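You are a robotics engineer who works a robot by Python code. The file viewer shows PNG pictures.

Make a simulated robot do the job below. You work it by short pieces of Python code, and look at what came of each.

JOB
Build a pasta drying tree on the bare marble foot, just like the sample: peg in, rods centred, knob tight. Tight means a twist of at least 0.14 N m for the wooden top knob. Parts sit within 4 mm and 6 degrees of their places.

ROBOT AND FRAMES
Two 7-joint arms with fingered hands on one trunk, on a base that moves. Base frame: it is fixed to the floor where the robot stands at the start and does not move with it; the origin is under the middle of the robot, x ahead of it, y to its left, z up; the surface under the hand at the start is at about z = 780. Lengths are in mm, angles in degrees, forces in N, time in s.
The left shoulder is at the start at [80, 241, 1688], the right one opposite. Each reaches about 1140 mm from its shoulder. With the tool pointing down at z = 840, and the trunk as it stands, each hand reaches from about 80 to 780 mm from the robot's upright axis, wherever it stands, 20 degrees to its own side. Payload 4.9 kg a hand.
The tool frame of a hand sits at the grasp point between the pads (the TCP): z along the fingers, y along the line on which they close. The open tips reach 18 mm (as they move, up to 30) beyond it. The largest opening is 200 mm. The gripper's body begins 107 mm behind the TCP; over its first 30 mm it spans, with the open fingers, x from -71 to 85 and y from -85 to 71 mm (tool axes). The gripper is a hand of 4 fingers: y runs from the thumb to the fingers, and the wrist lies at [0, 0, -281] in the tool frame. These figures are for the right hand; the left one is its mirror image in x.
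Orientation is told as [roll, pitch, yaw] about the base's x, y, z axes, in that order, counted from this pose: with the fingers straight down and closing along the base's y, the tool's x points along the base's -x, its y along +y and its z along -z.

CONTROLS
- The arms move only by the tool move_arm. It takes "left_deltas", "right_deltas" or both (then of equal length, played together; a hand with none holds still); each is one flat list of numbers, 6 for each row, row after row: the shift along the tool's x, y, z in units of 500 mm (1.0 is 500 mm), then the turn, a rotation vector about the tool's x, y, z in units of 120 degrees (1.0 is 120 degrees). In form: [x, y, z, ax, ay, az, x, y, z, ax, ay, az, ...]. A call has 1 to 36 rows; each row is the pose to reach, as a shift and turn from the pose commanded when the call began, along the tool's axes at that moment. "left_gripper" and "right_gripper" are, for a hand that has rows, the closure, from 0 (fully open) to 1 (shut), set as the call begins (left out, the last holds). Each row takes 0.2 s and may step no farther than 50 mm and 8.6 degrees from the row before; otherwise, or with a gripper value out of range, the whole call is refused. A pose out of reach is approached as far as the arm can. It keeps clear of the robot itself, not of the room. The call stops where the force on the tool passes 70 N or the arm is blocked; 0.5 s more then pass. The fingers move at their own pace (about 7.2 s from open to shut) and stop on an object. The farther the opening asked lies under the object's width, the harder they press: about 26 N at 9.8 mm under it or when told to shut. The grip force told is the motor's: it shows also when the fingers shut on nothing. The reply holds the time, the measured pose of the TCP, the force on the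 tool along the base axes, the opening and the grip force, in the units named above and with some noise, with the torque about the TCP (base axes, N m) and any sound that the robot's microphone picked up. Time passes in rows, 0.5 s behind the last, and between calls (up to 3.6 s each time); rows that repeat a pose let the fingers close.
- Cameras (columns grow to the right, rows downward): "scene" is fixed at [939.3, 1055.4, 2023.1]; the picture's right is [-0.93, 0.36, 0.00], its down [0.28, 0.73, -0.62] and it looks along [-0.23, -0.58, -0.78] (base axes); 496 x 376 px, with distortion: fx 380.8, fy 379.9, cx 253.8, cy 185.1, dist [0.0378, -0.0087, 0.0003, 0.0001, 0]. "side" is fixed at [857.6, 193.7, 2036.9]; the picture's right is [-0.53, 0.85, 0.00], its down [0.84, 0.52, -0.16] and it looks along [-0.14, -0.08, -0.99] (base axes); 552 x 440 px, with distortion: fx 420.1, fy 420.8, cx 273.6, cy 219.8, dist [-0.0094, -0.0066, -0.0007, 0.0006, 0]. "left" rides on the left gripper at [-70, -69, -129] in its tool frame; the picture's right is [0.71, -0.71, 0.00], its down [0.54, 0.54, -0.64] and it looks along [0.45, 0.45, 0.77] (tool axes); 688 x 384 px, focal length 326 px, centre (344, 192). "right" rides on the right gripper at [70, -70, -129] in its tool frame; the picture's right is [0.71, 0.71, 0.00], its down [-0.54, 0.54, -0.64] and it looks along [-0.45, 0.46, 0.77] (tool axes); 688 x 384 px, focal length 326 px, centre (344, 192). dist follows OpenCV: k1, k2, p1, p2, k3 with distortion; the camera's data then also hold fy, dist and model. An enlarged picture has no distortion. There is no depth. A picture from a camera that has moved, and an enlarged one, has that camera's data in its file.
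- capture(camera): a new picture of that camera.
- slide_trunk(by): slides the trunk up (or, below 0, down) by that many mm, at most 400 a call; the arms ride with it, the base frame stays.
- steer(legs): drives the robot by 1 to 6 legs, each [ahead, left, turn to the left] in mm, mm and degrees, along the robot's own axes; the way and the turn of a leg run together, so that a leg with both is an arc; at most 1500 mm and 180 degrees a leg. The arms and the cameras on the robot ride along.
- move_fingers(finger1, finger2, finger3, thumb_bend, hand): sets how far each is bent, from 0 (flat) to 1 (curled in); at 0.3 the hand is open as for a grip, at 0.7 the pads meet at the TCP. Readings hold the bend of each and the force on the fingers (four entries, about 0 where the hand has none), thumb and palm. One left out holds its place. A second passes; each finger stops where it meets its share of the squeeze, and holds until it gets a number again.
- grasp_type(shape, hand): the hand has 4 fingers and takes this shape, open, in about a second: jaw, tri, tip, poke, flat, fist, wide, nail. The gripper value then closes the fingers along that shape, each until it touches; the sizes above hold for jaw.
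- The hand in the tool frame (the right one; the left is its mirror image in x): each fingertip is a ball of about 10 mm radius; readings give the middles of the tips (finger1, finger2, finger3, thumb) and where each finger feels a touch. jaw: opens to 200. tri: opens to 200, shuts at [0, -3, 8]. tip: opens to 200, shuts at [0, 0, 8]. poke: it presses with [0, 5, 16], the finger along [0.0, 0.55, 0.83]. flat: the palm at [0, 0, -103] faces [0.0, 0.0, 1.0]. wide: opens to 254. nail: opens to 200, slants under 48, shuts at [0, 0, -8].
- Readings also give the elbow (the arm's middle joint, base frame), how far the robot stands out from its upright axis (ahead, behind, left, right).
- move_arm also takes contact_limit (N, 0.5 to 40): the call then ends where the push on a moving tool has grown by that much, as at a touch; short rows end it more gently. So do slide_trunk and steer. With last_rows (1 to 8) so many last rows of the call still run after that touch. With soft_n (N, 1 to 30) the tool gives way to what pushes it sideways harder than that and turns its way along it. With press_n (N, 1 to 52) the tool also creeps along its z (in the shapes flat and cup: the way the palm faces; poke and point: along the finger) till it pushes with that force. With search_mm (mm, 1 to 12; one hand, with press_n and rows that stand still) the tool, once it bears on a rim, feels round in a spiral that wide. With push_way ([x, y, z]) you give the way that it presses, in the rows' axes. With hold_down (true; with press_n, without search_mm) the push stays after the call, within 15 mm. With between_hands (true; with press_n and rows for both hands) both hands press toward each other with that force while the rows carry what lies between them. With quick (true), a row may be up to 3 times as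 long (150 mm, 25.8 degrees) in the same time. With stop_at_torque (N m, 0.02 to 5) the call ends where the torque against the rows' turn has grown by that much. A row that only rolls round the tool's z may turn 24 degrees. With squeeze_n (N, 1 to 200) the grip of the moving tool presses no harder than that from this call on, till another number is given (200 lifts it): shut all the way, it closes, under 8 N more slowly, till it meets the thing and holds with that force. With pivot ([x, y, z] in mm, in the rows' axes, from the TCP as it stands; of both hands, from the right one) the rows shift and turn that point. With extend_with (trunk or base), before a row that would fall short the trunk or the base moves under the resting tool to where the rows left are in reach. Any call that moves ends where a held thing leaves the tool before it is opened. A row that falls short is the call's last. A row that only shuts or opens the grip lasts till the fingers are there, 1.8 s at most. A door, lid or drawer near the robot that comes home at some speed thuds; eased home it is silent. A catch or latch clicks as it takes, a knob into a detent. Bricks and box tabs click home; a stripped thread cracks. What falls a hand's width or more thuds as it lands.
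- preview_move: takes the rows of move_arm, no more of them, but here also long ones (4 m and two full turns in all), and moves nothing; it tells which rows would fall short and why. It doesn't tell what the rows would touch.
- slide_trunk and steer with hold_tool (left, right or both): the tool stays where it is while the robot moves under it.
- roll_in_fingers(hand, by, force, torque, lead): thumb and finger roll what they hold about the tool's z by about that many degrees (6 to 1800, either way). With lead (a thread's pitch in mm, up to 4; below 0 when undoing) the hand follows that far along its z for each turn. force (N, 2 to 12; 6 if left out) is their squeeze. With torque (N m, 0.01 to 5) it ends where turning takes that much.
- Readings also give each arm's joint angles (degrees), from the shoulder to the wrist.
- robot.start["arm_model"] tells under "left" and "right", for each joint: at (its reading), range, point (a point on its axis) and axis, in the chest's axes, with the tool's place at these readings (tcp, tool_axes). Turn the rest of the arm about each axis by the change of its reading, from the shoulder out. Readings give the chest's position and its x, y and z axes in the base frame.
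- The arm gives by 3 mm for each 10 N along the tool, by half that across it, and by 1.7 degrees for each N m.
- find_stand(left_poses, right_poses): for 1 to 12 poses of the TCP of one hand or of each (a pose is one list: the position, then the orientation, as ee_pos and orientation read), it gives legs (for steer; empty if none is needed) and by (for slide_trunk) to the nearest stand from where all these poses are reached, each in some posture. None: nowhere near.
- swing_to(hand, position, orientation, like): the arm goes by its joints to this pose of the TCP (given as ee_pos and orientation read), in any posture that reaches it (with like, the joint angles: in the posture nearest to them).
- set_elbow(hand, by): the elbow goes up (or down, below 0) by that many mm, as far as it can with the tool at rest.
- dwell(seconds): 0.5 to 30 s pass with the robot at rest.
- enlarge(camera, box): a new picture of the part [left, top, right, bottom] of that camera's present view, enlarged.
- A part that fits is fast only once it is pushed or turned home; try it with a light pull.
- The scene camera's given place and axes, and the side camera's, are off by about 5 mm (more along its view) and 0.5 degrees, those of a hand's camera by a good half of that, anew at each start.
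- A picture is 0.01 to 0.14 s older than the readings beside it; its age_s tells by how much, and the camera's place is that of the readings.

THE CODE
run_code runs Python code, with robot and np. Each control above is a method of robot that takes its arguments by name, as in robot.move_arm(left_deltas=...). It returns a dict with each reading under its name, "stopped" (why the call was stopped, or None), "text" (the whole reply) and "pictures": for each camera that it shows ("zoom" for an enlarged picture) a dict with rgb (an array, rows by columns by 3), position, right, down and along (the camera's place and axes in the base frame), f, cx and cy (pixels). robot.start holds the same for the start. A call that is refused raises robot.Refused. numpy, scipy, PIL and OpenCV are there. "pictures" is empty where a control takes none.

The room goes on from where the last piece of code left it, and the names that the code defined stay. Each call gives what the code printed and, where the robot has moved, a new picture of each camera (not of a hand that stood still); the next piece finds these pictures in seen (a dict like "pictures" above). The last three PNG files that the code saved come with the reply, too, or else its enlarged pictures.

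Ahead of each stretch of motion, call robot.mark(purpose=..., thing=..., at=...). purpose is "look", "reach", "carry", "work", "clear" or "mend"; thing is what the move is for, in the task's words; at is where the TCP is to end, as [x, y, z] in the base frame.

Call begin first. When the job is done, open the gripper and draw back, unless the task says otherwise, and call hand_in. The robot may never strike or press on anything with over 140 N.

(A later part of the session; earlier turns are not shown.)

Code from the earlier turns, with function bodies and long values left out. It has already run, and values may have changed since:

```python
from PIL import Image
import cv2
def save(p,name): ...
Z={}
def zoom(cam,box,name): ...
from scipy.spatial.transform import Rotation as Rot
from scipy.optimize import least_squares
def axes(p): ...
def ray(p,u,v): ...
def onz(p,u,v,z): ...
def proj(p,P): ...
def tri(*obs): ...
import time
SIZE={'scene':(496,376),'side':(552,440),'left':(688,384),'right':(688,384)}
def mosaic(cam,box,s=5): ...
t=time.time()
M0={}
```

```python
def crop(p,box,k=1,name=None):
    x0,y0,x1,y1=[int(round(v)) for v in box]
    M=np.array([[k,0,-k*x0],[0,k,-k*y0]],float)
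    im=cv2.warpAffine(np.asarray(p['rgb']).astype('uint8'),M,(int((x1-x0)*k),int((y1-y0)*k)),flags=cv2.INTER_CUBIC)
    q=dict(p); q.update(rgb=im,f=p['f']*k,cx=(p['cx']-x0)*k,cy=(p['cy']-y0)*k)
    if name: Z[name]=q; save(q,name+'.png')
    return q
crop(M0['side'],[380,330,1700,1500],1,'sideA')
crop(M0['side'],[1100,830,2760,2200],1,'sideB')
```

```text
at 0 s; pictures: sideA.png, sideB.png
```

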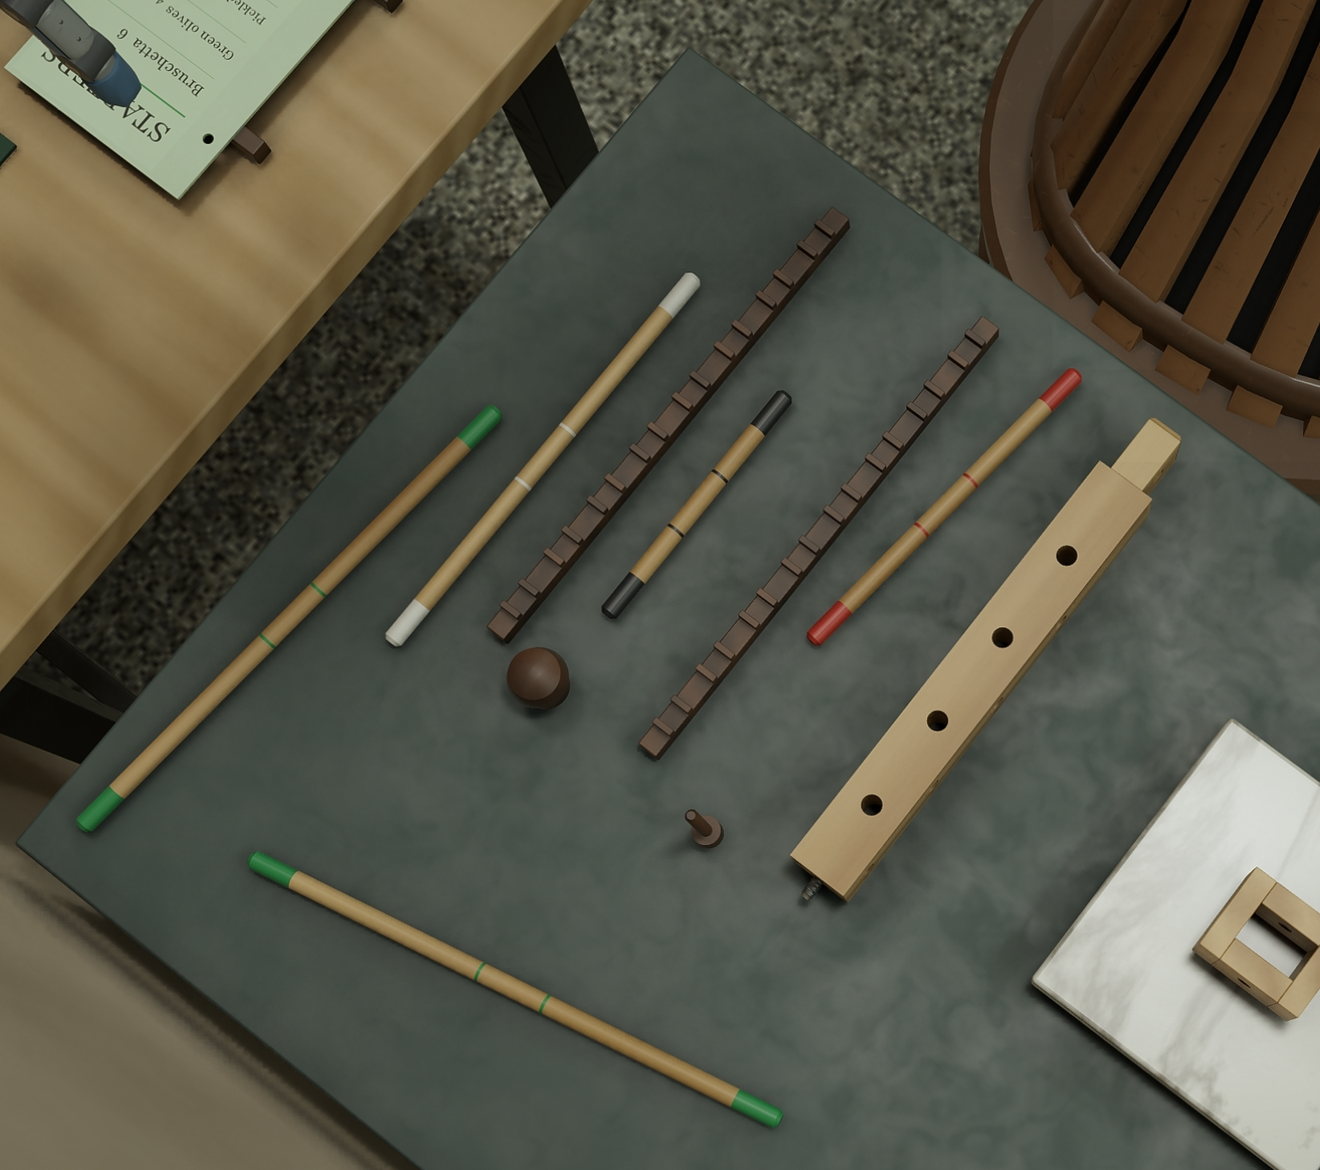

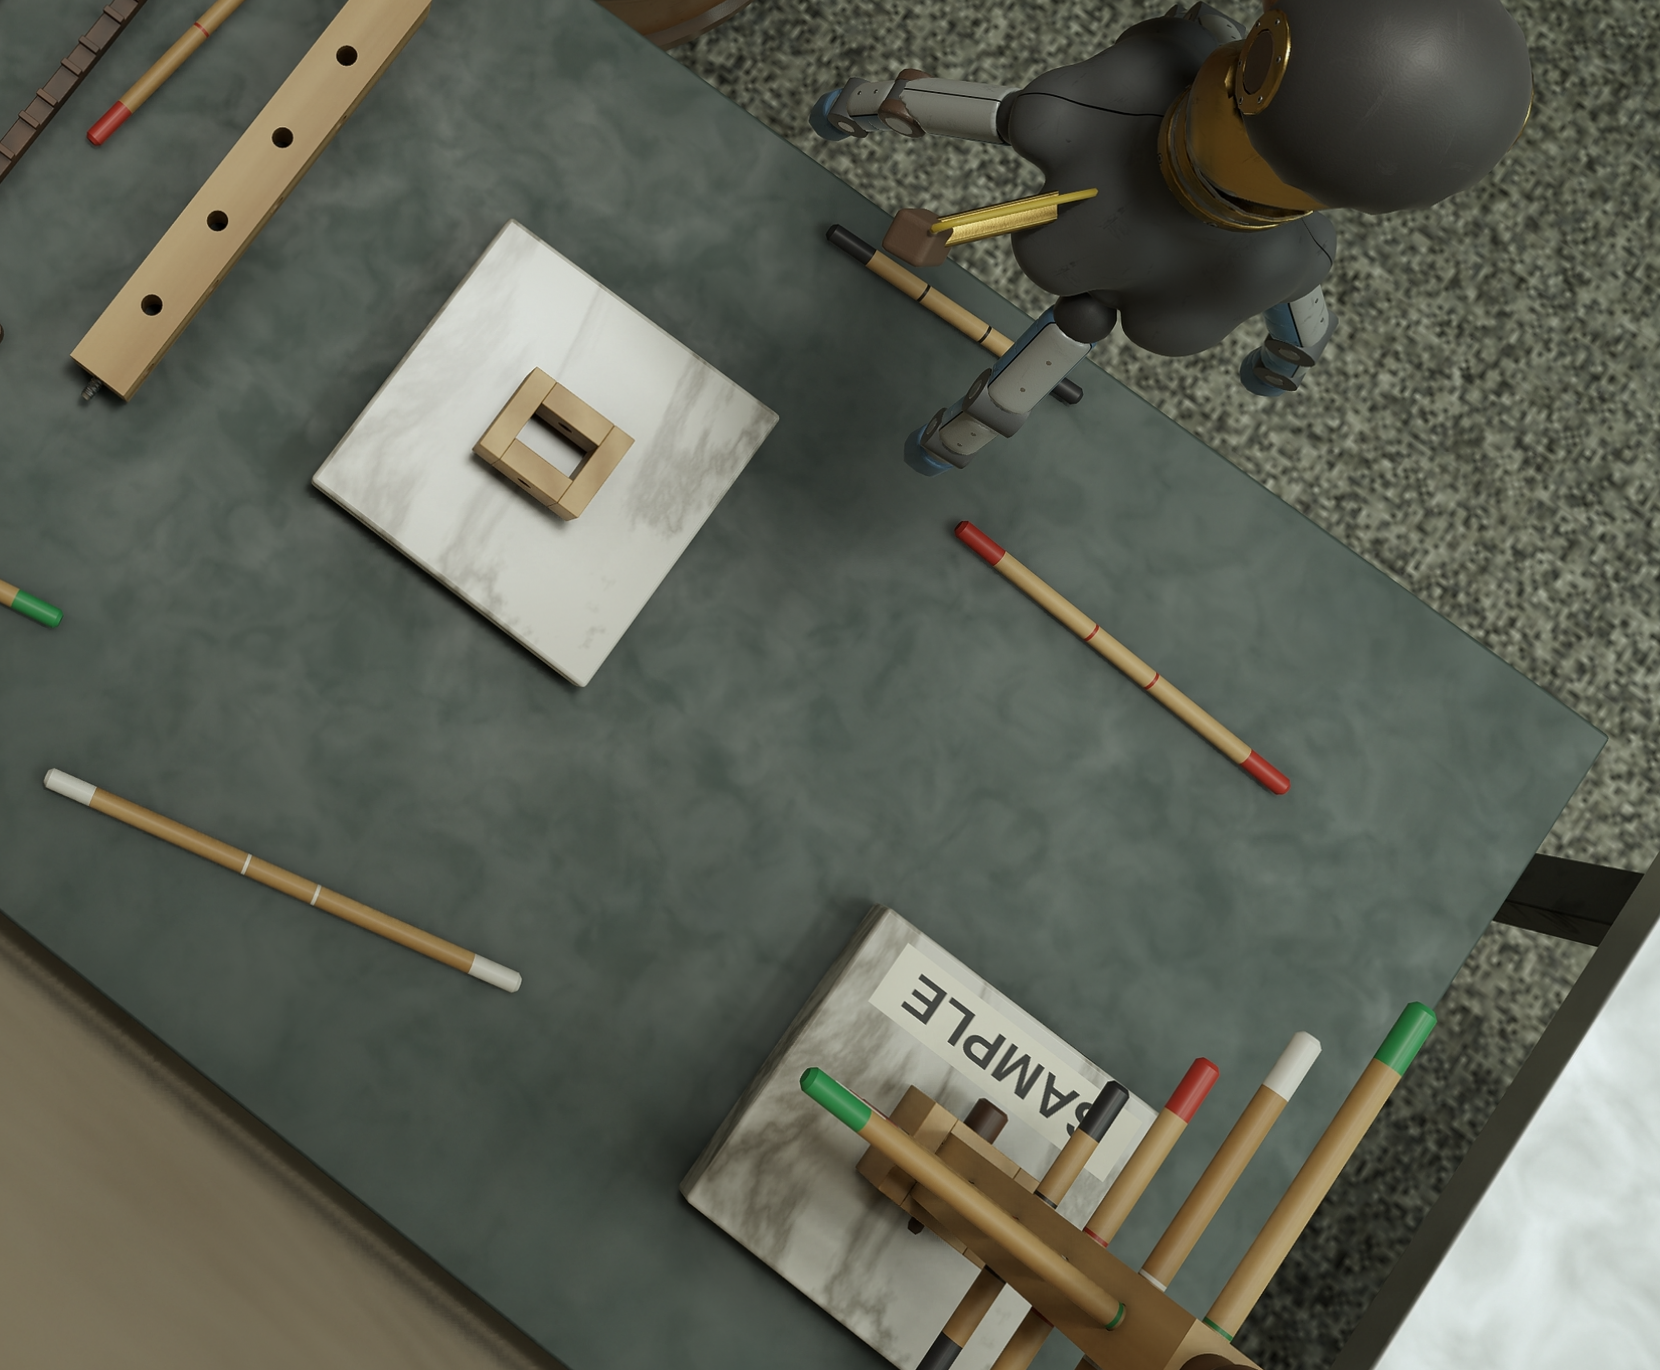

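```python
PTS={
'scene':(M0['scene'],dict(G1a=(82,677),G1b=(465,626),G1c=(251,655),G1d=(299,648),W1a=(309,688),W1b=(621,628),W1c=(444,662),W1d=(490,653),K1a=(429,738),K1b=(620,701),K1c=(502,724),K1d=(549,715),
 R1a=(524,810),R1b=(790,777),R1c=(634,797),R1d=(682,791),G2a=(145,734),G2b=(278,1020),W2a=(192,1089),W2b=(347,1398),K2a=(926,1109),K2b=(1018,1307),R2a=(873,1328),R2b=(979,1657),
 T1=(47,667),T2=(711,543),T3=(1277,1815),F1=(484,1026),F2=(722,971),F3=(797,1172),F4=(540,1239),S1=(588,1036),S2=(660,1021),S3=(682,1093),S4=(608,1110),
 H1=(697,834),H2=(624,850),H3=(550,866),H4=(476,882),knob=(363,733),L1=(763,953),L2=(1008,1035),L3=(1084,850),Q3=(218,229),Q2=(371,267),Q1=(456,180),Q4=(308,143),
 SG=(804,1396),SW=(746,1463),SR=(691,1523),SK=(641,1580),SG2=(396,1214))),
'sideA':(Z['sideA'],dict(G1a=(83,826),G1b=(498,410),G1c=(268,641),G1d=(319,590),W1a=(392,643),W1b=(695,276),W1c=(522,483),W1d=(567,429),K1a=(607,615),K1b=(787,394),K1c=(675,531),K1d=(719,476),
 R1a=(812,642),R1b=(1078,371),R1c=(922,529),R1d=(970,481),G2a=(251,860),G2b=(781,1119),T1=(17,845),T2=(690,48),H1=(1066,555),H2=(1002,637),H3=(937,720),H4=(871,804),knob=(537,677),Q2=(120,87))),
'sideB':(Z['sideB'],dict(W2a=(45,777),W2b=(521,984),K2a=(829,231),K2b=(1081,398),R2a=(958,526),R2b=(1288,789),T3=(1608,738),F1=(313,481),F2=(514,219),F3=(779,417),F4=(583,686),
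 S1=(478,446),S2=(538,367),S3=(635,440),S4=(577,518),L1=(928,450),L2=(1265,372),L4=(833,116),SG=(1425,1007),SW=(1310,1036),SR=(1209,1062),SK=(1119,1085),SG2=(808,1076))),
'right':(M0['right'],dict(G1a=(128,827),G1b=(826,465),W1a=(557,718),K1a=(842,740),R1b=(1657,589),G2a=(329,884),W2a=(717,1195),R2a=(1588,1184),R2b=(1625,1317),K2a=(1736,1005),T1=(44,812),knob=(739,818))),
'left':(M0['left'],dict(R2a=(640,180),R2b=(231,558),K2a=(1217,89),K2b=(833,438),T3=(366,888)))}
R0=np.diag([-1.,1,-1])
def rpy2R(o): return Rot.from_euler('xyz',o,degrees=True).as_matrix()@R0
def R2rpy(R): return Rot.from_matrix(R@R0.T).as_euler('xyz',degrees=True)
S=robot.start
known={}
for h,c in (('left','L'),('right','Q')):
    for i in range(4): known[c+str(i+1)]=np.array(S[h+'_ee_pos'])+rpy2R(S[h+'_orientation'])@np.array(S[h+'_fingertips'][i])
CAMS=['scene','side','left','right']
def corr(p,c):
    A=axes(p); q=dict(p); q['position']=np.array(p['position'])+A@c[:3]
    B=A@Rot.from_rotvec(np.radians(c[3:])).as_matrix(); q['right'],q['down'],q['along']=B.T; return q
names=sorted({n for _,d in PTS.values() for n in d})
X0=np.array([known[n] if n in known else tri(*[(p,*d[n]) for p,d in PTS.values() if n in d])[0] for n in names])
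def res(x,show=False):
    C=dict(zip(CAMS,x[:24].reshape(4,6))); zt=x[24]; X=dict(zip(names,x[25:].reshape(-1,3))); r=[]
    for k,(p,d) in PTS.items():
        q=corr(p,C[p['cam']]); e=proj(q,np.array([X[n] for n in d]))-np.array(list(d.values()))
        w=np.array([2.0 if n in known else 1.0 for n in d])[:,None]*(1.5 if p['cam'] in('left','right') else 1)
        r+=list((e/w).ravel())
        if show: print(k,np.sqrt((e**2).mean()),{n:tuple(np.round(v,1).tolist()) for n,v in zip(d,e) if np.abs(v).max()>1.8})
    for c in CAMS: r+=list(C[c]/(np.array([3,3,5,.3,.3,.3])*(1 if c in('scene','side') else .55)))
    for n in known:
        if n in X: r+=list((X[n]-known[n])/1.0)
    for n in names:
        if n[0] in 'GWKR' and len(n)==3: r.append((X[n][2]-zt-6)/0.3)
        if n[0]=='T': r.append((X[n][2]-zt)/1)
    r.append((zt-780)/4)
    return np.array(r)
sol=least_squares(res,np.r_[np.zeros(24),780,X0.ravel()]); res(sol.x,True)
CAL=dict(zip(CAMS,sol.x[:24].reshape(4,6))); X=dict(zip(names,sol.x[25:].reshape(-1,3)))
for c in CAMS: print(c,np.round(CAL[c],2).tolist())
print('table z',sol.x[24])
for n in names: print(n,X[n],end='; ')
print()
for r_ in ['G1','W1','K1','R1','G2','W2','K2','R2']:
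    a,b=X[r_+'a'],X[r_+'b']; print(r_,(a+b)/2,round(np.linalg.norm(a-b),1),round(np.degrees(np.arctan2(*(a-b)[[1,0]])),1))
```

```text
scene 0.9409892263103025 {'K2a': (-2.0, 0.8), 'Q3': (3.2, 1.3), 'Q2': (1.5, 3.9), 'Q1': (-0.0, 2.6), 'Q4': (1.3, 2.5)}
sideA 0.7665639377367776 {'Q2': (-3.8, -2.3)}
sideB 0.6555098474955392 {}
right 1.2115886753678877 {'R2a': (-3.4, -0.9), 'K2a': (2.2, 0.9), 'T1': (-0.5, 2.0)}
left 1.4615725987505142 {'R2b': (2.8, -0.7), 'T3': (-3.1, 0.5)}
scene [0.28, 0.97, -2.79, -0.06, 0.56, 0.24]
side [-0.23, -1.22, 0.26, -0.1, -0.09, -0.12]
left [0.29, -3.01, 2.49, 0.14, -0.03, 0.14]
right [2.66, 1.3, -1.06, -0.15, -0.01, -0.11]
table z 761.3330640558336
F1 [780.7 175.2 790.3]; F2 [583.6 195.1 791.7]; F3 [602.1 390.2 789.8]; F4 [799.  371.6 787.4]; G1a [1006.7 -366.   767.4]; G1b [ 652.9 -299.6  767.4]; G1c [ 852.1 -336.7  767.3]; G1d [ 808.4 -328.6  767.3]; G2a [ 968.3 -267.4  767.4]; G2b [929.4  90.8 767.3]; H1 [552.   56.7 799.8]; H2 [615.9  50.7 799.8]; H3 [679.8  44.5 799.9]; H4 [743.3  38.3 799.7]; K1a [ 727.3 -168.3  767.3]; K1b [ 548.1 -150.6  767.3]; K1c [ 659.7 -161.7  767.3]; K1d [ 615.5 -157.6  767.3]; K2a [481.2 362.8 767.2]; K2b [491.1 543.1 767.5]; L1 [ 642.9  405.3 1097.4]; L2 [ 532.3  516.  1098.8]; L3 [ 421.7  405.6 1098.2]; L4 [ 532.4  294.7 1098. ]; Q1 [ 554.4 -541.6 1075.9]; Q2 [ 664.  -431.9 1075.3]; Q3 [ 773.  -542.1 1076. ]; Q4 [ 664.1 -653.7 1076. ]; R1a [674.2 -51.4 767.4]; R1b [438.6  -2.7 767.4]; R1c [577.5 -31.7 767.3]; R1d [535.3 -22.7 767.3]; R2a [596.8 517.7 767.4]; R2b [630.5 756.3 767.6]; S1 [716.2 245.4 835.1]; S2 [659.1 251.3 833.2]; S3 [666.5 319.8 834.3]; S4 [722.7 314.1 835.1]; SG [ 741.1  690.5 1118.7]; SG2 [ 903.4  494.3 1089.4]; SK [831.9 681.6 925.5]; SR [801.5 684.4 990.5]; SW [ 771.   687.7 1053.9]; T1 [1037.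  -397.2  760.3]; T2 [ 382.9 -333.5  761.1]; T3 [500.3 907.5 759.5]; W1a [ 812.5 -271.5  767.3]; W1b [ 513.3 -242.9  767.3]; W1c [ 684.9 -260.   767.3]; W1d [ 640.7 -255.7  767.3]; W2a [1010.5  132.1  767.2]; W2b [963.2 430.4 767.3]; knob [ 783.5 -177.7  785.9]; 
G1 [ 829.8 -332.8  767.4] 360.0 -10.6
W1 [ 662.9 -257.2  767.3] 300.5 -5.5
K1 [ 637.7 -159.4  767.3] 180.1 -5.6
R1 [556.4 -27.  767.4] 240.5 -11.7
G2 [948.8 -88.3 767.4] 360.3 -83.8
W2 [986.8 281.2 767.3] 302.0 -81.0
K2 [486.1 453.  767.3] 180.5 -93.1
R2 [613.6 637.  767.5] 241.0 -98.0
at 0 s; pictures: none, as the robot has not moved
```

```python
def sheet(items,name,cols=3):
    # items: list of pictures, laid in a grid; returns pictures whose pixel frame is that of the sheet
    h=max(p['rgb'].shape[0] for p in items); w=max(p['rgb'].shape[1] for p in items)
    rows=(len(items)+cols-1)//cols; im=np.zeros((rows*h,min(cols,len(items))*w,3),'uint8'); out=[]
    for i,p in enumerate(items):
        y,x=(i//cols)*h,(i%cols)*w; a=np.asarray(p['rgb']); im[y:y+a.shape[0],x:x+a.shape[1]]=a
        q=dict(p); q['cx']=p['cx']+x; q['cy']=p['cy']+y; q['rgb']=im; out.append(q)
    Image.fromarray(im).save(name+'.png'); Z[name]=out; return out
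def C(p): return corr(p,CAL[p['cam']])
def around(p,P,half,size=450):
    u,v=proj(C(p),P); return crop(p,[round(u)-half,round(v)-half,round(u)+half,round(v)+half],size/(2*half))
pts=[(808,-42,795),(475,64,781),(691,283,815)]
sh=sheet([around(M0[c],P,50 if i==0 else 75 if c=='scene' else 90) for c in('scene','side') for i,P in enumerate(pts)],'sh1')
```

```text
at 0 s; pictures: sh1.png
```

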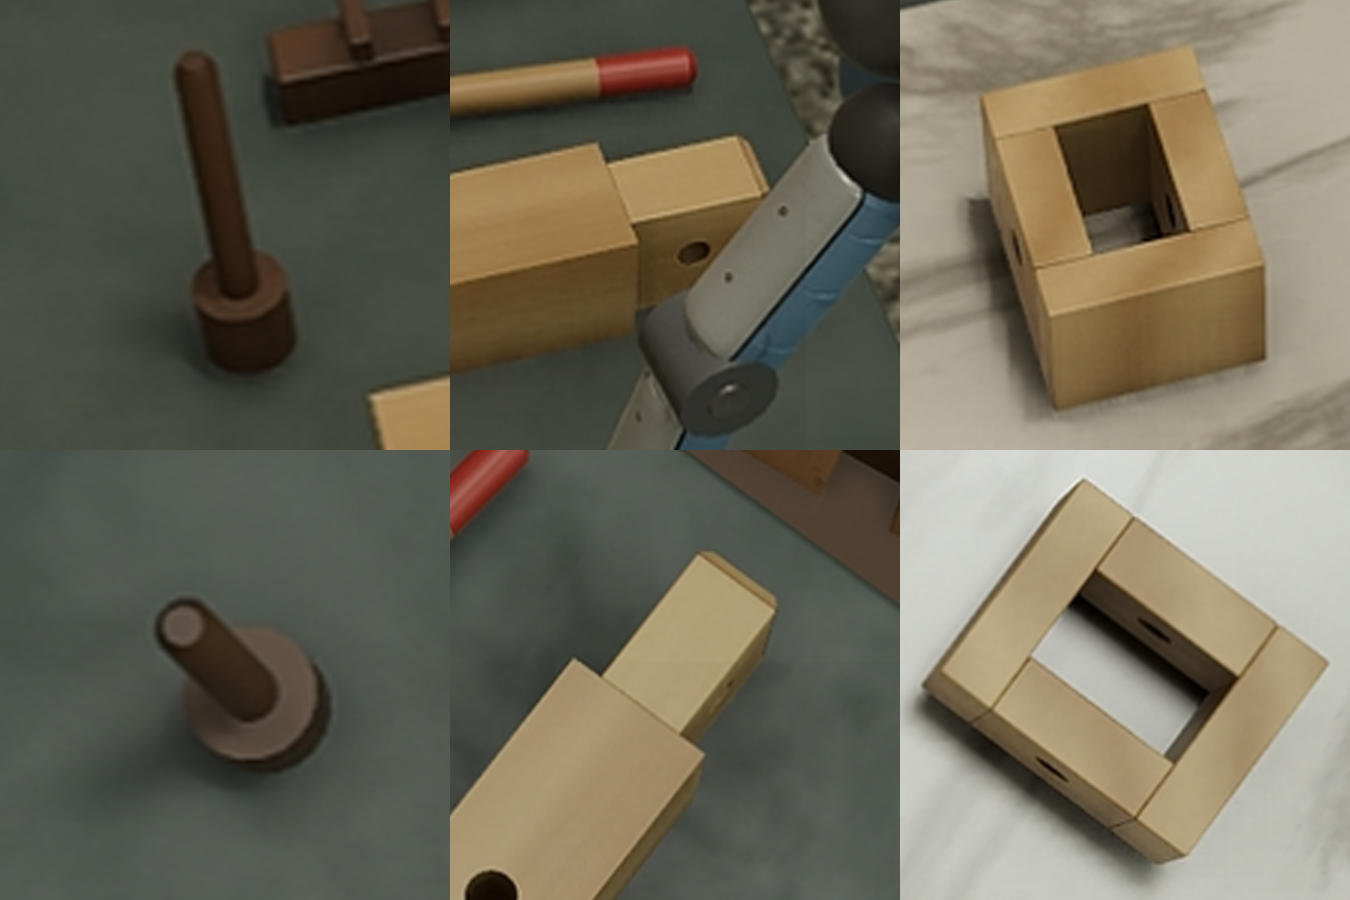

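```python
s=[C(p) for p in sh]
def T2(i,a,b,n): P,e=tri((s[i],*a),(s[i+3],*b)); print(n,P,e); return P
pt=T2(0,(194,63),(181,627),'peg tip'); ph=T2(0,(241,286),(251,694),'peg head top')
print('head dia',np.linalg.norm(onz(s[3],185,694,ph[2])-onz(s[3],317,694,ph[2])),'shank',np.linalg.norm(onz(s[3],192,676,810)-onz(s[3],232,636,810)))
th=T2(1,(694,254),(724,695),'tenon hole'); a=T2(1,(598,143),(575,659),'shoulder a'); b=T2(1,(637,243),(704,755),'shoulder b'); print(np.linalg.norm(a-b))
a=T2(1,(609,165),(604,676),'ten a'); b=T2(1,(634,224),(682,733),'ten b'); print(np.linalg.norm(a-b)); c=T2(1,(738,137),(698,555),'ten c'); print(np.linalg.norm(a-c))
m=[T2(2,a,b,'mort') for a,b in [((1056,127),(1030,657)),((1147,105),(1097,569)),((1189,232),(1239,678)),((1093,255),(1172,764))]]
print([round(np.linalg.norm(m[i]-m[i-1]),1) for i in range(4)],np.mean(m,0))
T2(2,(1018,247),(1052,767),'far hole'); T2(2,(1174,211),(1155,630),'near hole inside')
sc=C(M0['scene']); sa=C(Z['sideA']); sb=C(Z['sideB']); sr=C(M0['right'])
print('post top',tri((sc,409,879),(sa,790,856)),tri((sc,417,912),(sa,843,896)),'stud',tri((sc,399,915),(sa,805,900),(sr,915,1023)))
print('neighbour table',tri((sc,397,458),(sa,178,198),(sr,414,11)))
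print('sample peg head end',tri((sc,578,1663),(sb,992,1104)),'tip',tri((sc,447,1699),(sb,912,1232)))
tcp=np.array(S['left_ee_pos'])
for uv in [(1180,356),(1012,240),(1335,262),(1045,72)]: print('lobe',[np.round(np.linalg.norm((onz(sb,*uv,z)-tcp)[:2])) for z in (1216,1226,1236)],end=' ')
print()
# wall: floor line not seen; take the robot's trunk radius from the scene picture
for uv in [(1235,200),(1200,350),(1185,460),(1120,620),(1050,740),(985,820)]:
    o,d=ray(sc,*uv); t=-(o[:2]@d[:2])/(d[:2]@d[:2]); P=o+t*d; print('trunk',round(np.linalg.norm(P[:2])),round(P[2]),end='; ')
print()
print(robot.find_stand(right_poses=[[962,-208,779,0,0,-50],[1000,200,779,0,0,-50],[670,0,1100,0,0,-50],[691,283,1200,0,0,-50]]))
zoom('scene',[0,0,190,376],'wall1'); zoom('side',[0,130,400,440],'wall2')
```

```text
peg tip [807.6 -41.1 841.3] [0. 0.]
peg head top [807.6 -40.5 778.5] [0.1 0.1]
head dia 17.721527687250394 shank 7.359263873319732
tenon hole [473.8  77.1 781.4] [0.4 0.4]
shoulder a [490.7  43.3 800.9] [0.1 0.1]
shoulder b [494.9  82.6 800.7] [0. 0.]
39.49264606536882
ten a [490.5  51.5 799.8] [0.1 0.1]
ten b [492.7  75.1 800.1] [0. 0.]
23.777394901372478
ten c [451.7  55.  799.6] [0.2 0.2]
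38.90759356560297
mort [701.  260.9 834.3] [0.4 0.4]
mort [676.5 263.5 834.9] [0.4 0.4]
mort [680.6 303.8 835.2] [0.2 0.2]
mort [705.3 300.9 834.4] [0. 0.]
[np.float64(40.2), np.float64(24.7), np.float64(40.5), np.float64(24.9)] [690.9 282.3 834.7]
far hole [718.2 279.4 815.2] [0.1 0.1]
near hole inside [677.9 283.5 814.9] [0.3 0.3]
post top (array([794.7,  14.2, 799.4]), array([0.3, 0.3])) (array([798.6,  54.1, 803.3]), array([0., 0.])) stud (array([811.1,  33. , 779.9]), array([0.5, 0.6, 0.3]))
neighbour table (array([ 649.8, -535.1,  796.6]), array([0.8, 0.7, 0.9]))
sample peg head end (array([875.3, 676.7, 811.7]), array([0.4, 0.4])) tip (array([957. , 669.3, 818. ]), array([0.3, 0.3]))
lobe [np.float64(65.0), np.float64(66.0), np.float64(67.0)] lobe [np.float64(61.0), np.float64(65.0), np.float64(69.0)] lobe [np.float64(74.0), np.float64(70.0), np.float64(66.0)] lobe [np.float64(65.0), np.float64(65.0), np.float64(66.0)] 
trunk 79 1224; trunk 79 1089; trunk 70 979; trunk 94 787; trunk 136 615; trunk 187 485; 
{'stopped': None, 'text': 'legs: [[300.0, 150.0, 0.0]]\nby: -500.0', 'legs': [[300.0, 150.0, 0.0]], 'by': -500.0, 'pictures': {}}
wall1 (375, 496, 3) {'position': array([ 939.3, 1055.4, 2023.1]), 'right': array([-0.9,  0.4,  0. ]), 'down': array([ 0.3,  0.7, -0.6]), 'along': array([-0.2, -0.6, -0.8]), 'f': 382.6, 'cx': 254.5, 'cy': 184.7, 'age_s': 0.072}
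wall2 (443, 552, 3) {'position': array([ 857.6,  193.7, 2036.9]), 'right': array([-0.5,  0.8,  0. ]), 'down': array([ 0.8,  0.5, -0.2]), 'along': array([-0.1, -0.1, -1. ]), 'f': 574.2, 'cx': 378.4, 'cy': 133.6, 'age_s': 0.072}
at 0 s; pictures: scene, side, wall1.png, wall2.png
```

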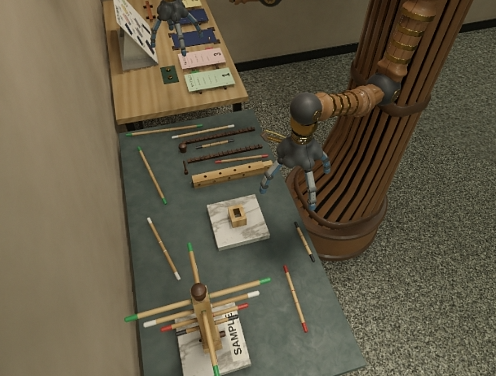

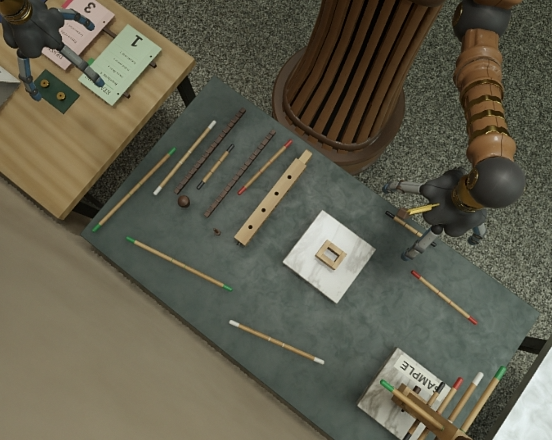

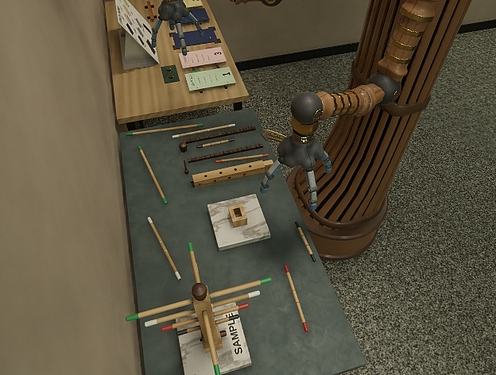

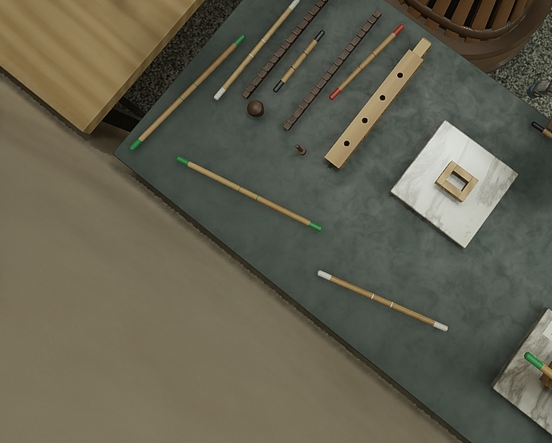

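```python
from scipy.spatial.transform import Slerp
from scipy.ndimage import gaussian_filter1d
def unit(v): v=np.array(v,float); return v/np.linalg.norm(v)
def rv(axis,deg): return Rot.from_rotvec(unit(axis)*np.radians(deg)).as_matrix()
def az(a): return np.array([np.cos(np.radians(a)),np.sin(np.radians(a)),0])
EZ=np.array([0,0,1.])
CD={'right':unit([1,-1,0]),'left':unit([-1,-1,0])}   # side on which the hand camera sits (tool axes)
def ori(h,z,cam):
    z=unit(z); c=unit(np.array(cam)-z*(z@cam)); ct=CD[h]
    return np.array([c,np.cross(z,c),z]).T@np.array([ct,np.cross(EZ,ct),EZ])
LAST=dict(S); LOG=[]
def meas(h,r=None): r=r or LAST; return np.array(r[h+'_ee_pos'],float),rpy2R(r[h+'_orientation'])
CMD={h:meas(h) for h in('left','right')}
def dense(start,wps,vmax,wmax,blend):
    P=[start[0]]+[np.array(w[0],float) for w in wps]; Rs=[start[1]]
    for w in wps: Rs.append(Rs[-1] if w[1] is None else w[1])
    T=[0]
    for i,w in enumerate(wps):
        v=w[2] if len(w)>2 else vmax
        T.append(T[-1]+max(np.linalg.norm(P[i+1]-P[i])/v,np.degrees(Rot.from_matrix(Rs[i].T@Rs[i+1]).magnitude())/wmax,1e-3))
    T=np.array(T); dt=0.02; t=np.arange(-blend-.1,T[-1]+blend+.1,dt); tc=np.clip(t,0,T[-1])
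    pp=np.stack([np.interp(tc,T,np.array(P)[:,k]) for k in range(3)],1); q=Slerp(T,Rot.from_matrix(np.array(Rs)))(tc).as_quat()
    for i in range(1,len(q)):
        if q[i]@q[i-1]<0: q[i]*=-1
    if blend>0:
        from scipy.ndimage import uniform_filter1d
        n=int(blend/dt)|1; pp=uniform_filter1d(pp,n,axis=0,mode='nearest'); q=uniform_filter1d(q,n,axis=0,mode='nearest')
    return t,pp,q,-blend/2,T[-1]+blend/2
def plan(vmax=44,wmax=7.8,blend=2.0,n=None,hold=0,start=None,**hands):
    D={h:dense((start or CMD)[h],w,vmax,wmax,blend) for h,w in hands.items()}
    N=max([int(np.ceil(d[4]-d[3]-1e-6)) for d in D.values()]+[n or 1]); out={}
    for h,(t,pp,q,a,b) in D.items():
        ts=np.linspace(a,b,N+1)[1:]; ts[-1]=t[-1]
        out[h]=[(np.array([np.interp(x,t,pp[:,k]) for k in range(3)]),Rot.from_quat([np.interp(x,t,q[:,k]) for k in range(4)]).as_matrix()) for x in ts]
        out[h]+=[out[h][-1]]*hold
    return out
def deltas(h,poses,base=None):
    p0,Rb=base or CMD[h]; o=[]
    for p,R in poses: o+=list(Rb.T@(p-p0)/500)+list(np.degrees(Rot.from_matrix(Rb.T@R).as_rotvec())/120)
    return [float(x) for x in o]
def report(r,hs):
    print('t',r['time_s'],'stopped:',r['stopped'],{k:v for k,v in r.items() if k not in S and k!='pictures'})
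    for h in hs:
        p,R=meas(h,r)
        print(' ',h,p,r[h+'_orientation'],'err',p-CMD[h][0],np.degrees(Rot.from_matrix(R@CMD[h][1].T).as_rotvec()),'F',r[h+'_ft_force'],'T',r[h+'_ft_torque'],'w',r[h+'_grip_width'],'gf',r[h+'_gripper_force'],'ff',r[h+'_finger forces'],'q',r[h+'_joint angles'])
def note(r): LAST.update({k:v for k,v in r.items() if k!='pictures'}); LOG.append({k:v for k,v in r.items() if k!='pictures'}); return r
def run(pl,grip={},**kw):
    N=len(next(iter(pl.values()))); i=0
    while i<N:
        j=min(N,i+36); a={h+'_deltas':deltas(h,pl[h][i:j]) for h in pl}
        if i==0: a.update({h+'_gripper':float(g) for h,g in grip.items()})
        r=note(robot.move_arm(**a,**kw))
        for h in pl: CMD[h]=pl[h][j-1]
        i=j
        if r['stopped']: break
    report(r,pl)
    if r['stopped'] or 'press_n' in kw or 'soft_n' in kw:
        for h in pl: CMD[h]=meas(h)
    return r
def go(grip={},kw={},**a): return run(plan(**a),grip,**kw)
def gv(w): return 1-w/200
def preview(h,poses,dz=0,dxy=(0,0)):
    print(robot.preview_move(**{h+'_deltas':deltas(h,[(np.array(p)+[dxy[0],dxy[1],dz],R) for p,R in poses])})['text'])
AM=S['arm_model']
def fk(h,q,pts=False):
    m=AM[h]; R=np.eye(3); t=np.zeros(3); J=[]
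    for i in range(7):
        c=np.array(m['point'][i]); J.append(R@c+t); Ri=rv(m['axis'][i],q[i]-m['at'][i]); t=R@(c-Ri@c)+t; R=R@Ri
    return (R@np.array(m['tcp'])+t,R@np.array(m['tool_axes']).T)+((np.array(J),) if pts else ())
def ik(h,p,R,q0,chest):
    lo,hi=np.array(AM[h]['range']).T; q0=np.clip(q0,lo+.5,hi-.5)
    def f(q):
        a,B=fk(h,q); return np.r_[a+chest-p,300*Rot.from_matrix(B@R.T).as_rotvec(),0.02*(q-q0)]
    s_=least_squares(f,q0,bounds=(lo,hi)); return s_.x,np.linalg.norm(s_.fun[:6]),fk(h,s_.x,True)[2][3]+chest
TZ=761.3; U=az(-5.5); V=az(84.5); MORT=np.array([690.9,282.3,834.7])
pd=az(-5.45); Pg=np.array([492.8,63.0,TZ+20])+156*pd
q=np.array(S['right_joint angles']); ch=np.array([6.8,-1.1,1488.6])
seq=[(Pg+8*EZ,ori('right',-EZ,-pd)),(Pg+[0,50,260],ori('right',-EZ+V,-pd-EZ-V)),(MORT+216*EZ-8*V,ori('right',V,-EZ)),(MORT+156*EZ-8*V,ori('right',V,-EZ))]
for p,R in seq:
    q,e,el=ik('right',p,R,q,ch); print(p,q,round(e,2),el)
preview('right',seq,200)
```

```text
[648.1  48.2 789.3] [-22.5  24.4  -7.2  67.2   3.1 -91.6 -10.4] 0.01 [ 285.6 -151.3 1099.8]
[ 648.1   98.2 1041.3] [-12.7  18.7  -2.2  99.6  42.6 -96.7 -65.6] 0.01 [ 259.8 -199.5 1079.4]
[ 690.1  274.3 1050.7] [ -29.3   23.6   11.3   66.1   85.9  -65.5 -135.6] 0.02 [ 274.4 -142.5 1096.2]
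[690.1 274.3 990.7] [ -29.2   25.5   12.6   54.6   89.1  -66.1 -146.1] 0.0 [ 286.6 -137.2 1103.8]
every row is in reach
right fingertips at the last pose, as now bent (base frame): [[612.0, 291.0, 1114.0], [611.0, 291.0, 1268.0], [765.0, 276.0, 1269.0], [766.0, 276.0, 1114.0]]
at 0 s; pictures: scene, side
```

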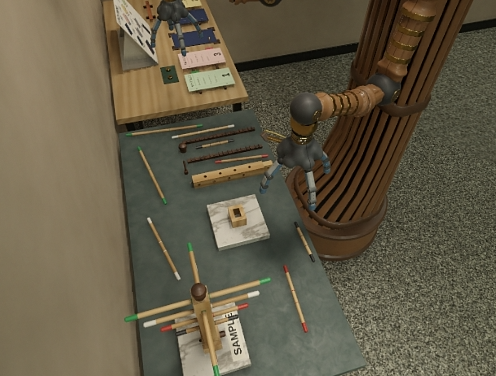

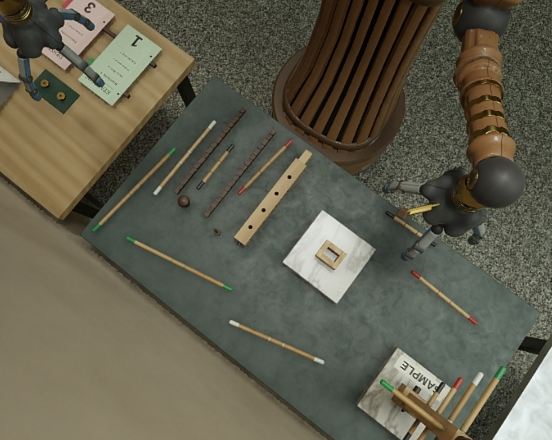

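```python
def trunk(by,**kw):
    r=note(robot.slide_trunk(by=by,**kw))
    for h in CMD:
        if kw.get('hold_tool') not in (h,'both'): CMD[h]=(CMD[h][0]+[0,0,by],CMD[h][1])
    report(r,CMD); print('chest',r['chest position']); return r
Rpost=ori('right',-EZ,-pd)
robot.mark(purpose='reach',thing='post',at=(Pg+8*EZ).tolist())
r=go(right=[([Pg[0],Pg[1],1065],Rpost)],grip={'right':gv(104)})
r=trunk(-200)
print(r['text'])
```

```text
t 4.2 stopped: None {"right joints allow a turn about the tool's z of": [220.0, -200.0]}
  right [ 643.4   49.7 1065.9] [0.0, -0.1, -50.3] err [-4.7  1.5  0.9] [-0.1 -0.1  0.1] F [-0.3, -0.5, 1.3] T [0.03, -0.02, 0.02] w 103.3 gf 0.0 ff [0.1, 0.0, 0.0, 0.0, 0.1, 0.0] q [-19.4, 24.1, -11.4, 79.4, 4.6, -102.8, -8.8]
t 7.2 stopped: None {}
  left [531.6 405.9 905.7] [-0.1, 0.1, 0.0] err [-0.7  0.  -0.5] [-0.1  0.1  0. ] F [-0.8, 0.1, 0.1] T [-0.04, 0.0, -0.02] w 200.1 gf 0.0 ff [0.1, 0.0, 0.1, 0.0, 0.0, 0.0] q [15.0, 5.8, 5.5, 109.9, -0.6, -115.5, 69.2]
  right [644.6  48.7 866.1] [0.0, -0.1, -50.3] err [-3.5  0.5  1.1] [-0.1 -0.1  0.1] F [0.4, -0.1, -0.3] T [-0.01, -0.01, 0.0] w 103.3 gf 0.1 ff [0.1, 0.0, 0.0, 0.1, 0.0, 0.0] q [-19.8, 24.1, -10.8, 79.3, 4.4, -102.8, -9.0]
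chest [4.5, 2.6, 1488.0]
time_s: 7.2
left_ee_pos: [531.6, 405.9, 905.7]
left_orientation: [-0.1, 0.1, 0.0]
left_ft_force: [-0.8, 0.1, 0.1]
left_ft_torque: [-0.04, 0.0, -0.02]
left_grip_width: 200.1
left_gripper_force: 0.0
left_shape: jaw
left_bend: [0.3, 0.3, 0.3, 0.3]
left_finger forces: [0.1, 0.0, 0.1, 0.0, 0.0, 0.0]
left_fingertips: [[-110.3, -0.4, 8.7], [0.2, 109.4, 7.1], [110.0, -0.1, 8.5], [-0.6, -110.1, 8.2]]
left_joint angles: [15.0, 5.8, 5.5, 109.9, -0.6, -115.5, 69.2]
left_elbow: [160.8, 269.1, 1048.1]
right_ee_pos: [644.6, 48.7, 866.1]
right_orientation: [0.0, -0.1, -50.3]
right_ft_force: [0.4, -0.1, -0.3]
right_ft_torque: [-0.01, -0.01, 0.0]
right_grip_width: 103.3
right_gripper_force: 0.1
right_shape: jaw
right_bend: [0.49, 0.49, 0.49, 0.49]
right_finger forces: [0.1, 0.0, 0.0, 0.1, 0.0, 0.0]
right_fingertips: [[62.1, 0.8, 8.7], [0.6, 62.5, 8.3], [-62.1, 0.2, 8.7], [-1.0, -61.1, 8.0]]
right_joint angles: [-19.8, 24.1, -10.8, 79.3, 4.4, -102.8, -9.0]
right_elbow: [287.5, -158.9, 1095.0]
trunk travel left (down, up): [-506.0, 334.0]
robot x, y, heading: [-0.4, 1.4, 0.0]
stands out: [730.0, 300.0, 527.0, 339.0]
chest position: [4.5, 2.6, 1488.0]
chest axes: [[1.0, 0.0, -0.0035], [0.0, 1.0, -0.0012], [0.0035, 0.0012, 1.0]]
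at 7 s; pictures: scene, right, left, side
```

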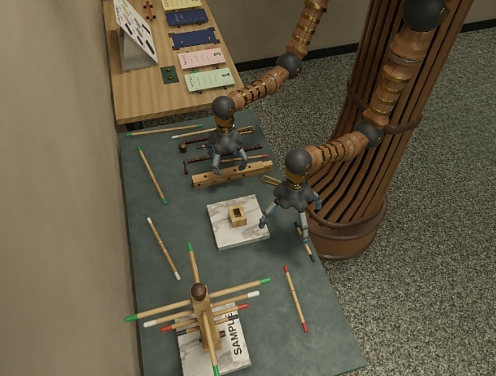

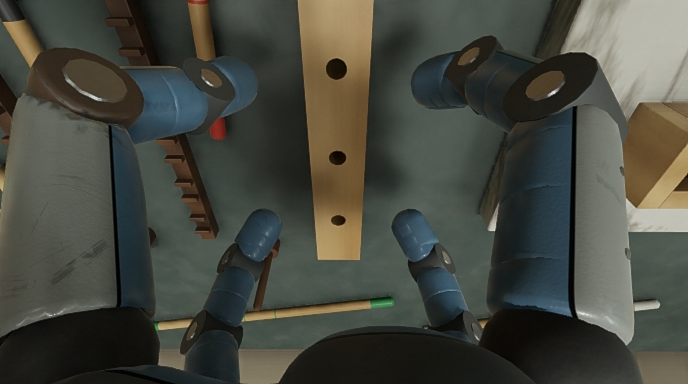

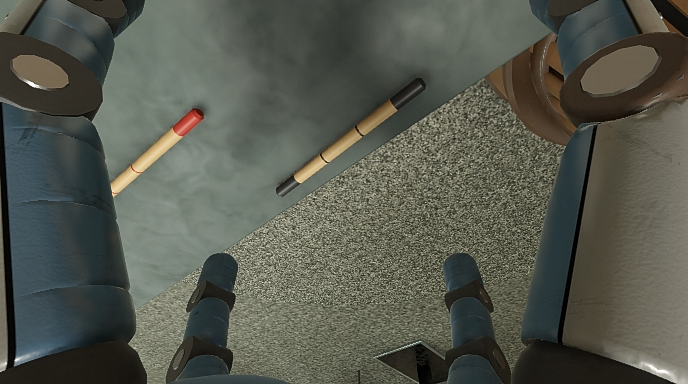

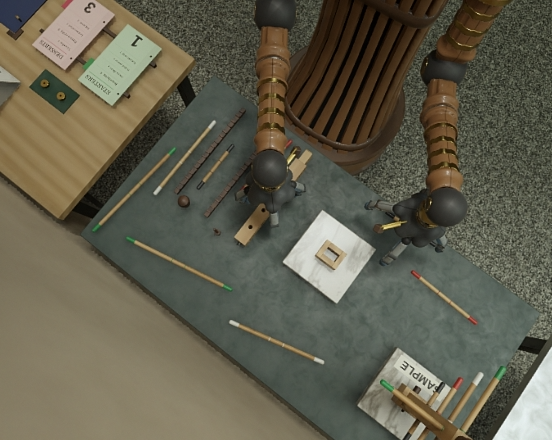

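```python
def shot(cam,box=None,name=None):
    W,H=SIZE[cam]
    p=dict(robot.enlarge(camera=cam,box=[int(round(v)) for v in box or [0,0,W,H]])['pictures']['zoom']); p['cam']=cam
    if name: Z[name]=p; save(p,name+'.png')
    return p
for h in('left','right'):
    for nm,pp,rr in(('start',S['pictures'][h],S),('now',seen[h],LAST)):
        p,R=meas(h,rr); print(h,nm,R.T@(pp['position']-p),np.round(R.T@axes(pp),4).T.tolist(),pp['age_s'])
c=robot.capture(camera='right'); print(c.keys(),c['pictures']['right']['position'],seen['right']['position']); print(c['text'][:300])
m1=mosaic('right',[130,0,688,340],2.5); Z['m1']=m1; save(m1,'m1.png'); m1['state']=dict(LAST)
for n in ['H2','H3','H4','R1a','G2a','G2b','F1','S1','S2','W2b']: print(n,proj(C(m1),X[n]),proj(m1,X[n]))
m2=mosaic('left',[100,50,450,220],2.5); Z['m2']=m2; save(m2,'m2.png'); m2['state']=dict(LAST)
for n in ['K2a','K2b','R2a']: print(n,proj(C(m2),X[n]),proj(m2,X[n]))
```

```text
left start [ -66.8  -69.4 -128.4] [[0.7071, -0.7071, 0.001], [0.5414, 0.5404, -0.6441], [0.4549, 0.456, 0.7649]] 0.074
left now [ -67.3  -69.7 -131. ] [[0.7072, -0.707, 0.0015], [0.5417, 0.5405, -0.6437], [0.4543, 0.456, 0.7653]] 0.076
right start [  71.   -69.3 -129.1] [[0.7065, 0.7077, 0.0015], [-0.5407, 0.5412, -0.644], [-0.4566, 0.4542, 0.765]] 0.087
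right now [  70.9  -70.4 -128.2] [[0.708, 0.7063, 0.0011], [-0.5409, 0.5432, -0.6422], [-0.4542, 0.454, 0.7665]] 0.089
dict_keys(['stopped', 'text', 'taken', 'pictures']) [545.   58.5 994.2] [545.   58.5 994.2]
taken
H2 [521.  178.5] [531.3 184.7]
H3 [522.1 400.2] [530.9 406.5]
H4 [522.5 554.9] [530.2 561.2]
R1a [227.1 350.1] [233.7 356.3]
G2a [ 30.  823.6] [ 33.3 830.2]
G2b [661.3 758. ] [667.3 763.3]
F1 [902.3 585.4] [910.9 590.6]
S1 [1270.9  531.7] [1284.1  537.4]
S2 [1415.5  343.6] [1431.2  349. ]
W2b [1323.7  763.7] [1331.7  767.6]
K2a [804.   76.9] [803.4  68.8]
K2b [445.  357.5] [446.4 348.1]
R2a [248.9 156.4] [252.6 146.7]
at 7 s; pictures: m1.png, m2.png
```

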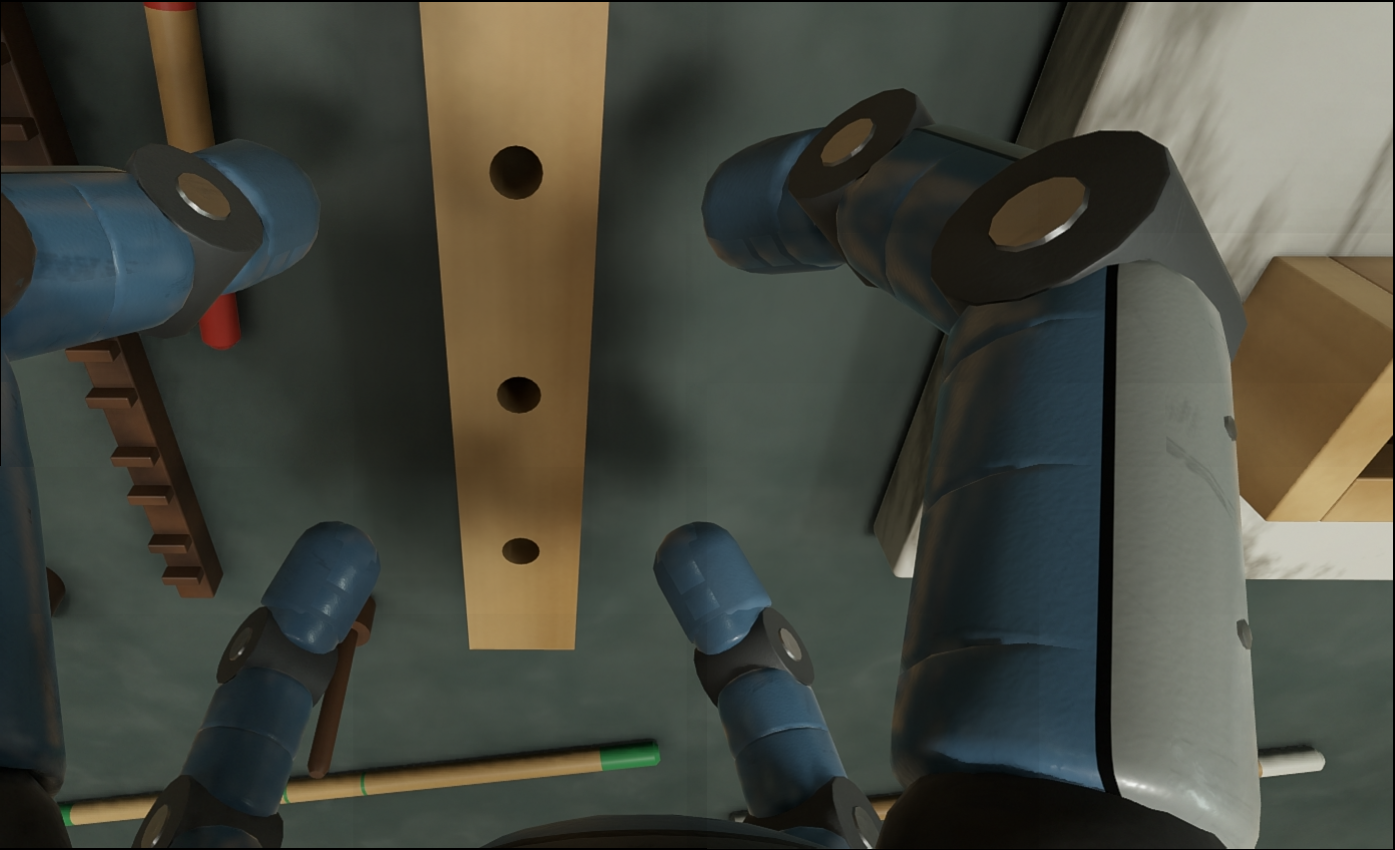

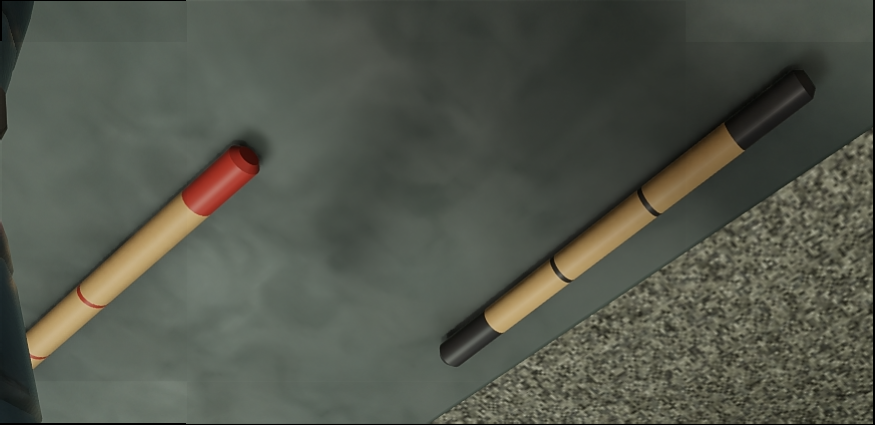

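```python
def sync(h,k=0.6):
    p,R=meas(h); CMD[h]=(CMD[h][0]+k*(p-CMD[h][0]),Rot.from_rotvec(k*Rot.from_matrix(R@CMD[h][1].T).as_rotvec()).as_matrix()@CMD[h][1])
def grip(h,w,n=1,**kw):
    r=run({h:[CMD[h]]*n},{h:gv(w)},**kw); print('  tips',r[h+'_fingertips'],r[h+'_bend']); return r
sync('right',0.8)
r=go(right=[(Pg+8*EZ,Rpost)],vmax=22,grip={'right':gv(92)})
r=grip('right',40,2)
```

```text
t 8.8 stopped: None {"right joints allow a turn about the tool's z of": [190.0, -190.0]}
  right [647.4  49.  787.5] [-0.1, -0.1, -50.3] err [-0.7  0.8 -1.8] [-0.1  0.   0.1] F [-0.2, 0.7, -0.2] T [-0.01, 0.02, -0.03] w 91.4 gf 0.0 ff [0.0, 0.0, 0.1, 0.0, 0.0, 0.0] q [-20.0, 24.2, -11.0, 68.2, 4.4, -91.9, -9.5]
t 11.2 stopped: None {'left_mean force': [0.0, 0.0, 0.02], 'right_mean force': [-0.17, -0.12, 0.09], 'right_touch': [[30.5, 2.3, 6.0], [1.0, 28.2, 4.8], [-26.7, -1.4, 3.3], [4.3, -28.8, 6.1]], "right joints allow a turn about the tool's z of": [190.0, -190.0]}
  right [647.   49.1 787.4] [0.1, -0.2, -50.3] err [-1.1  0.9 -1.9] [-0.1 -0.2  0.2] F [0.1, -0.6, 0.3] T [0.02, -0.04, 0.0] w 56.9 gf 25.9 ff [28.5, 23.4, 23.7, 0.0, 27.9, 0.0] q [-20.0, 24.1, -11.0, 68.5, 4.3, -91.9, -9.4]
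  tips [[33.9, 6.3, 5.6], [4.9, 32.6, 4.9], [-30.2, -6.4, 4.0], [0.4, -33.5, 5.8]] [0.61, 0.62, 0.63, 0.59]
at 11 s; pictures: scene, right, side
```

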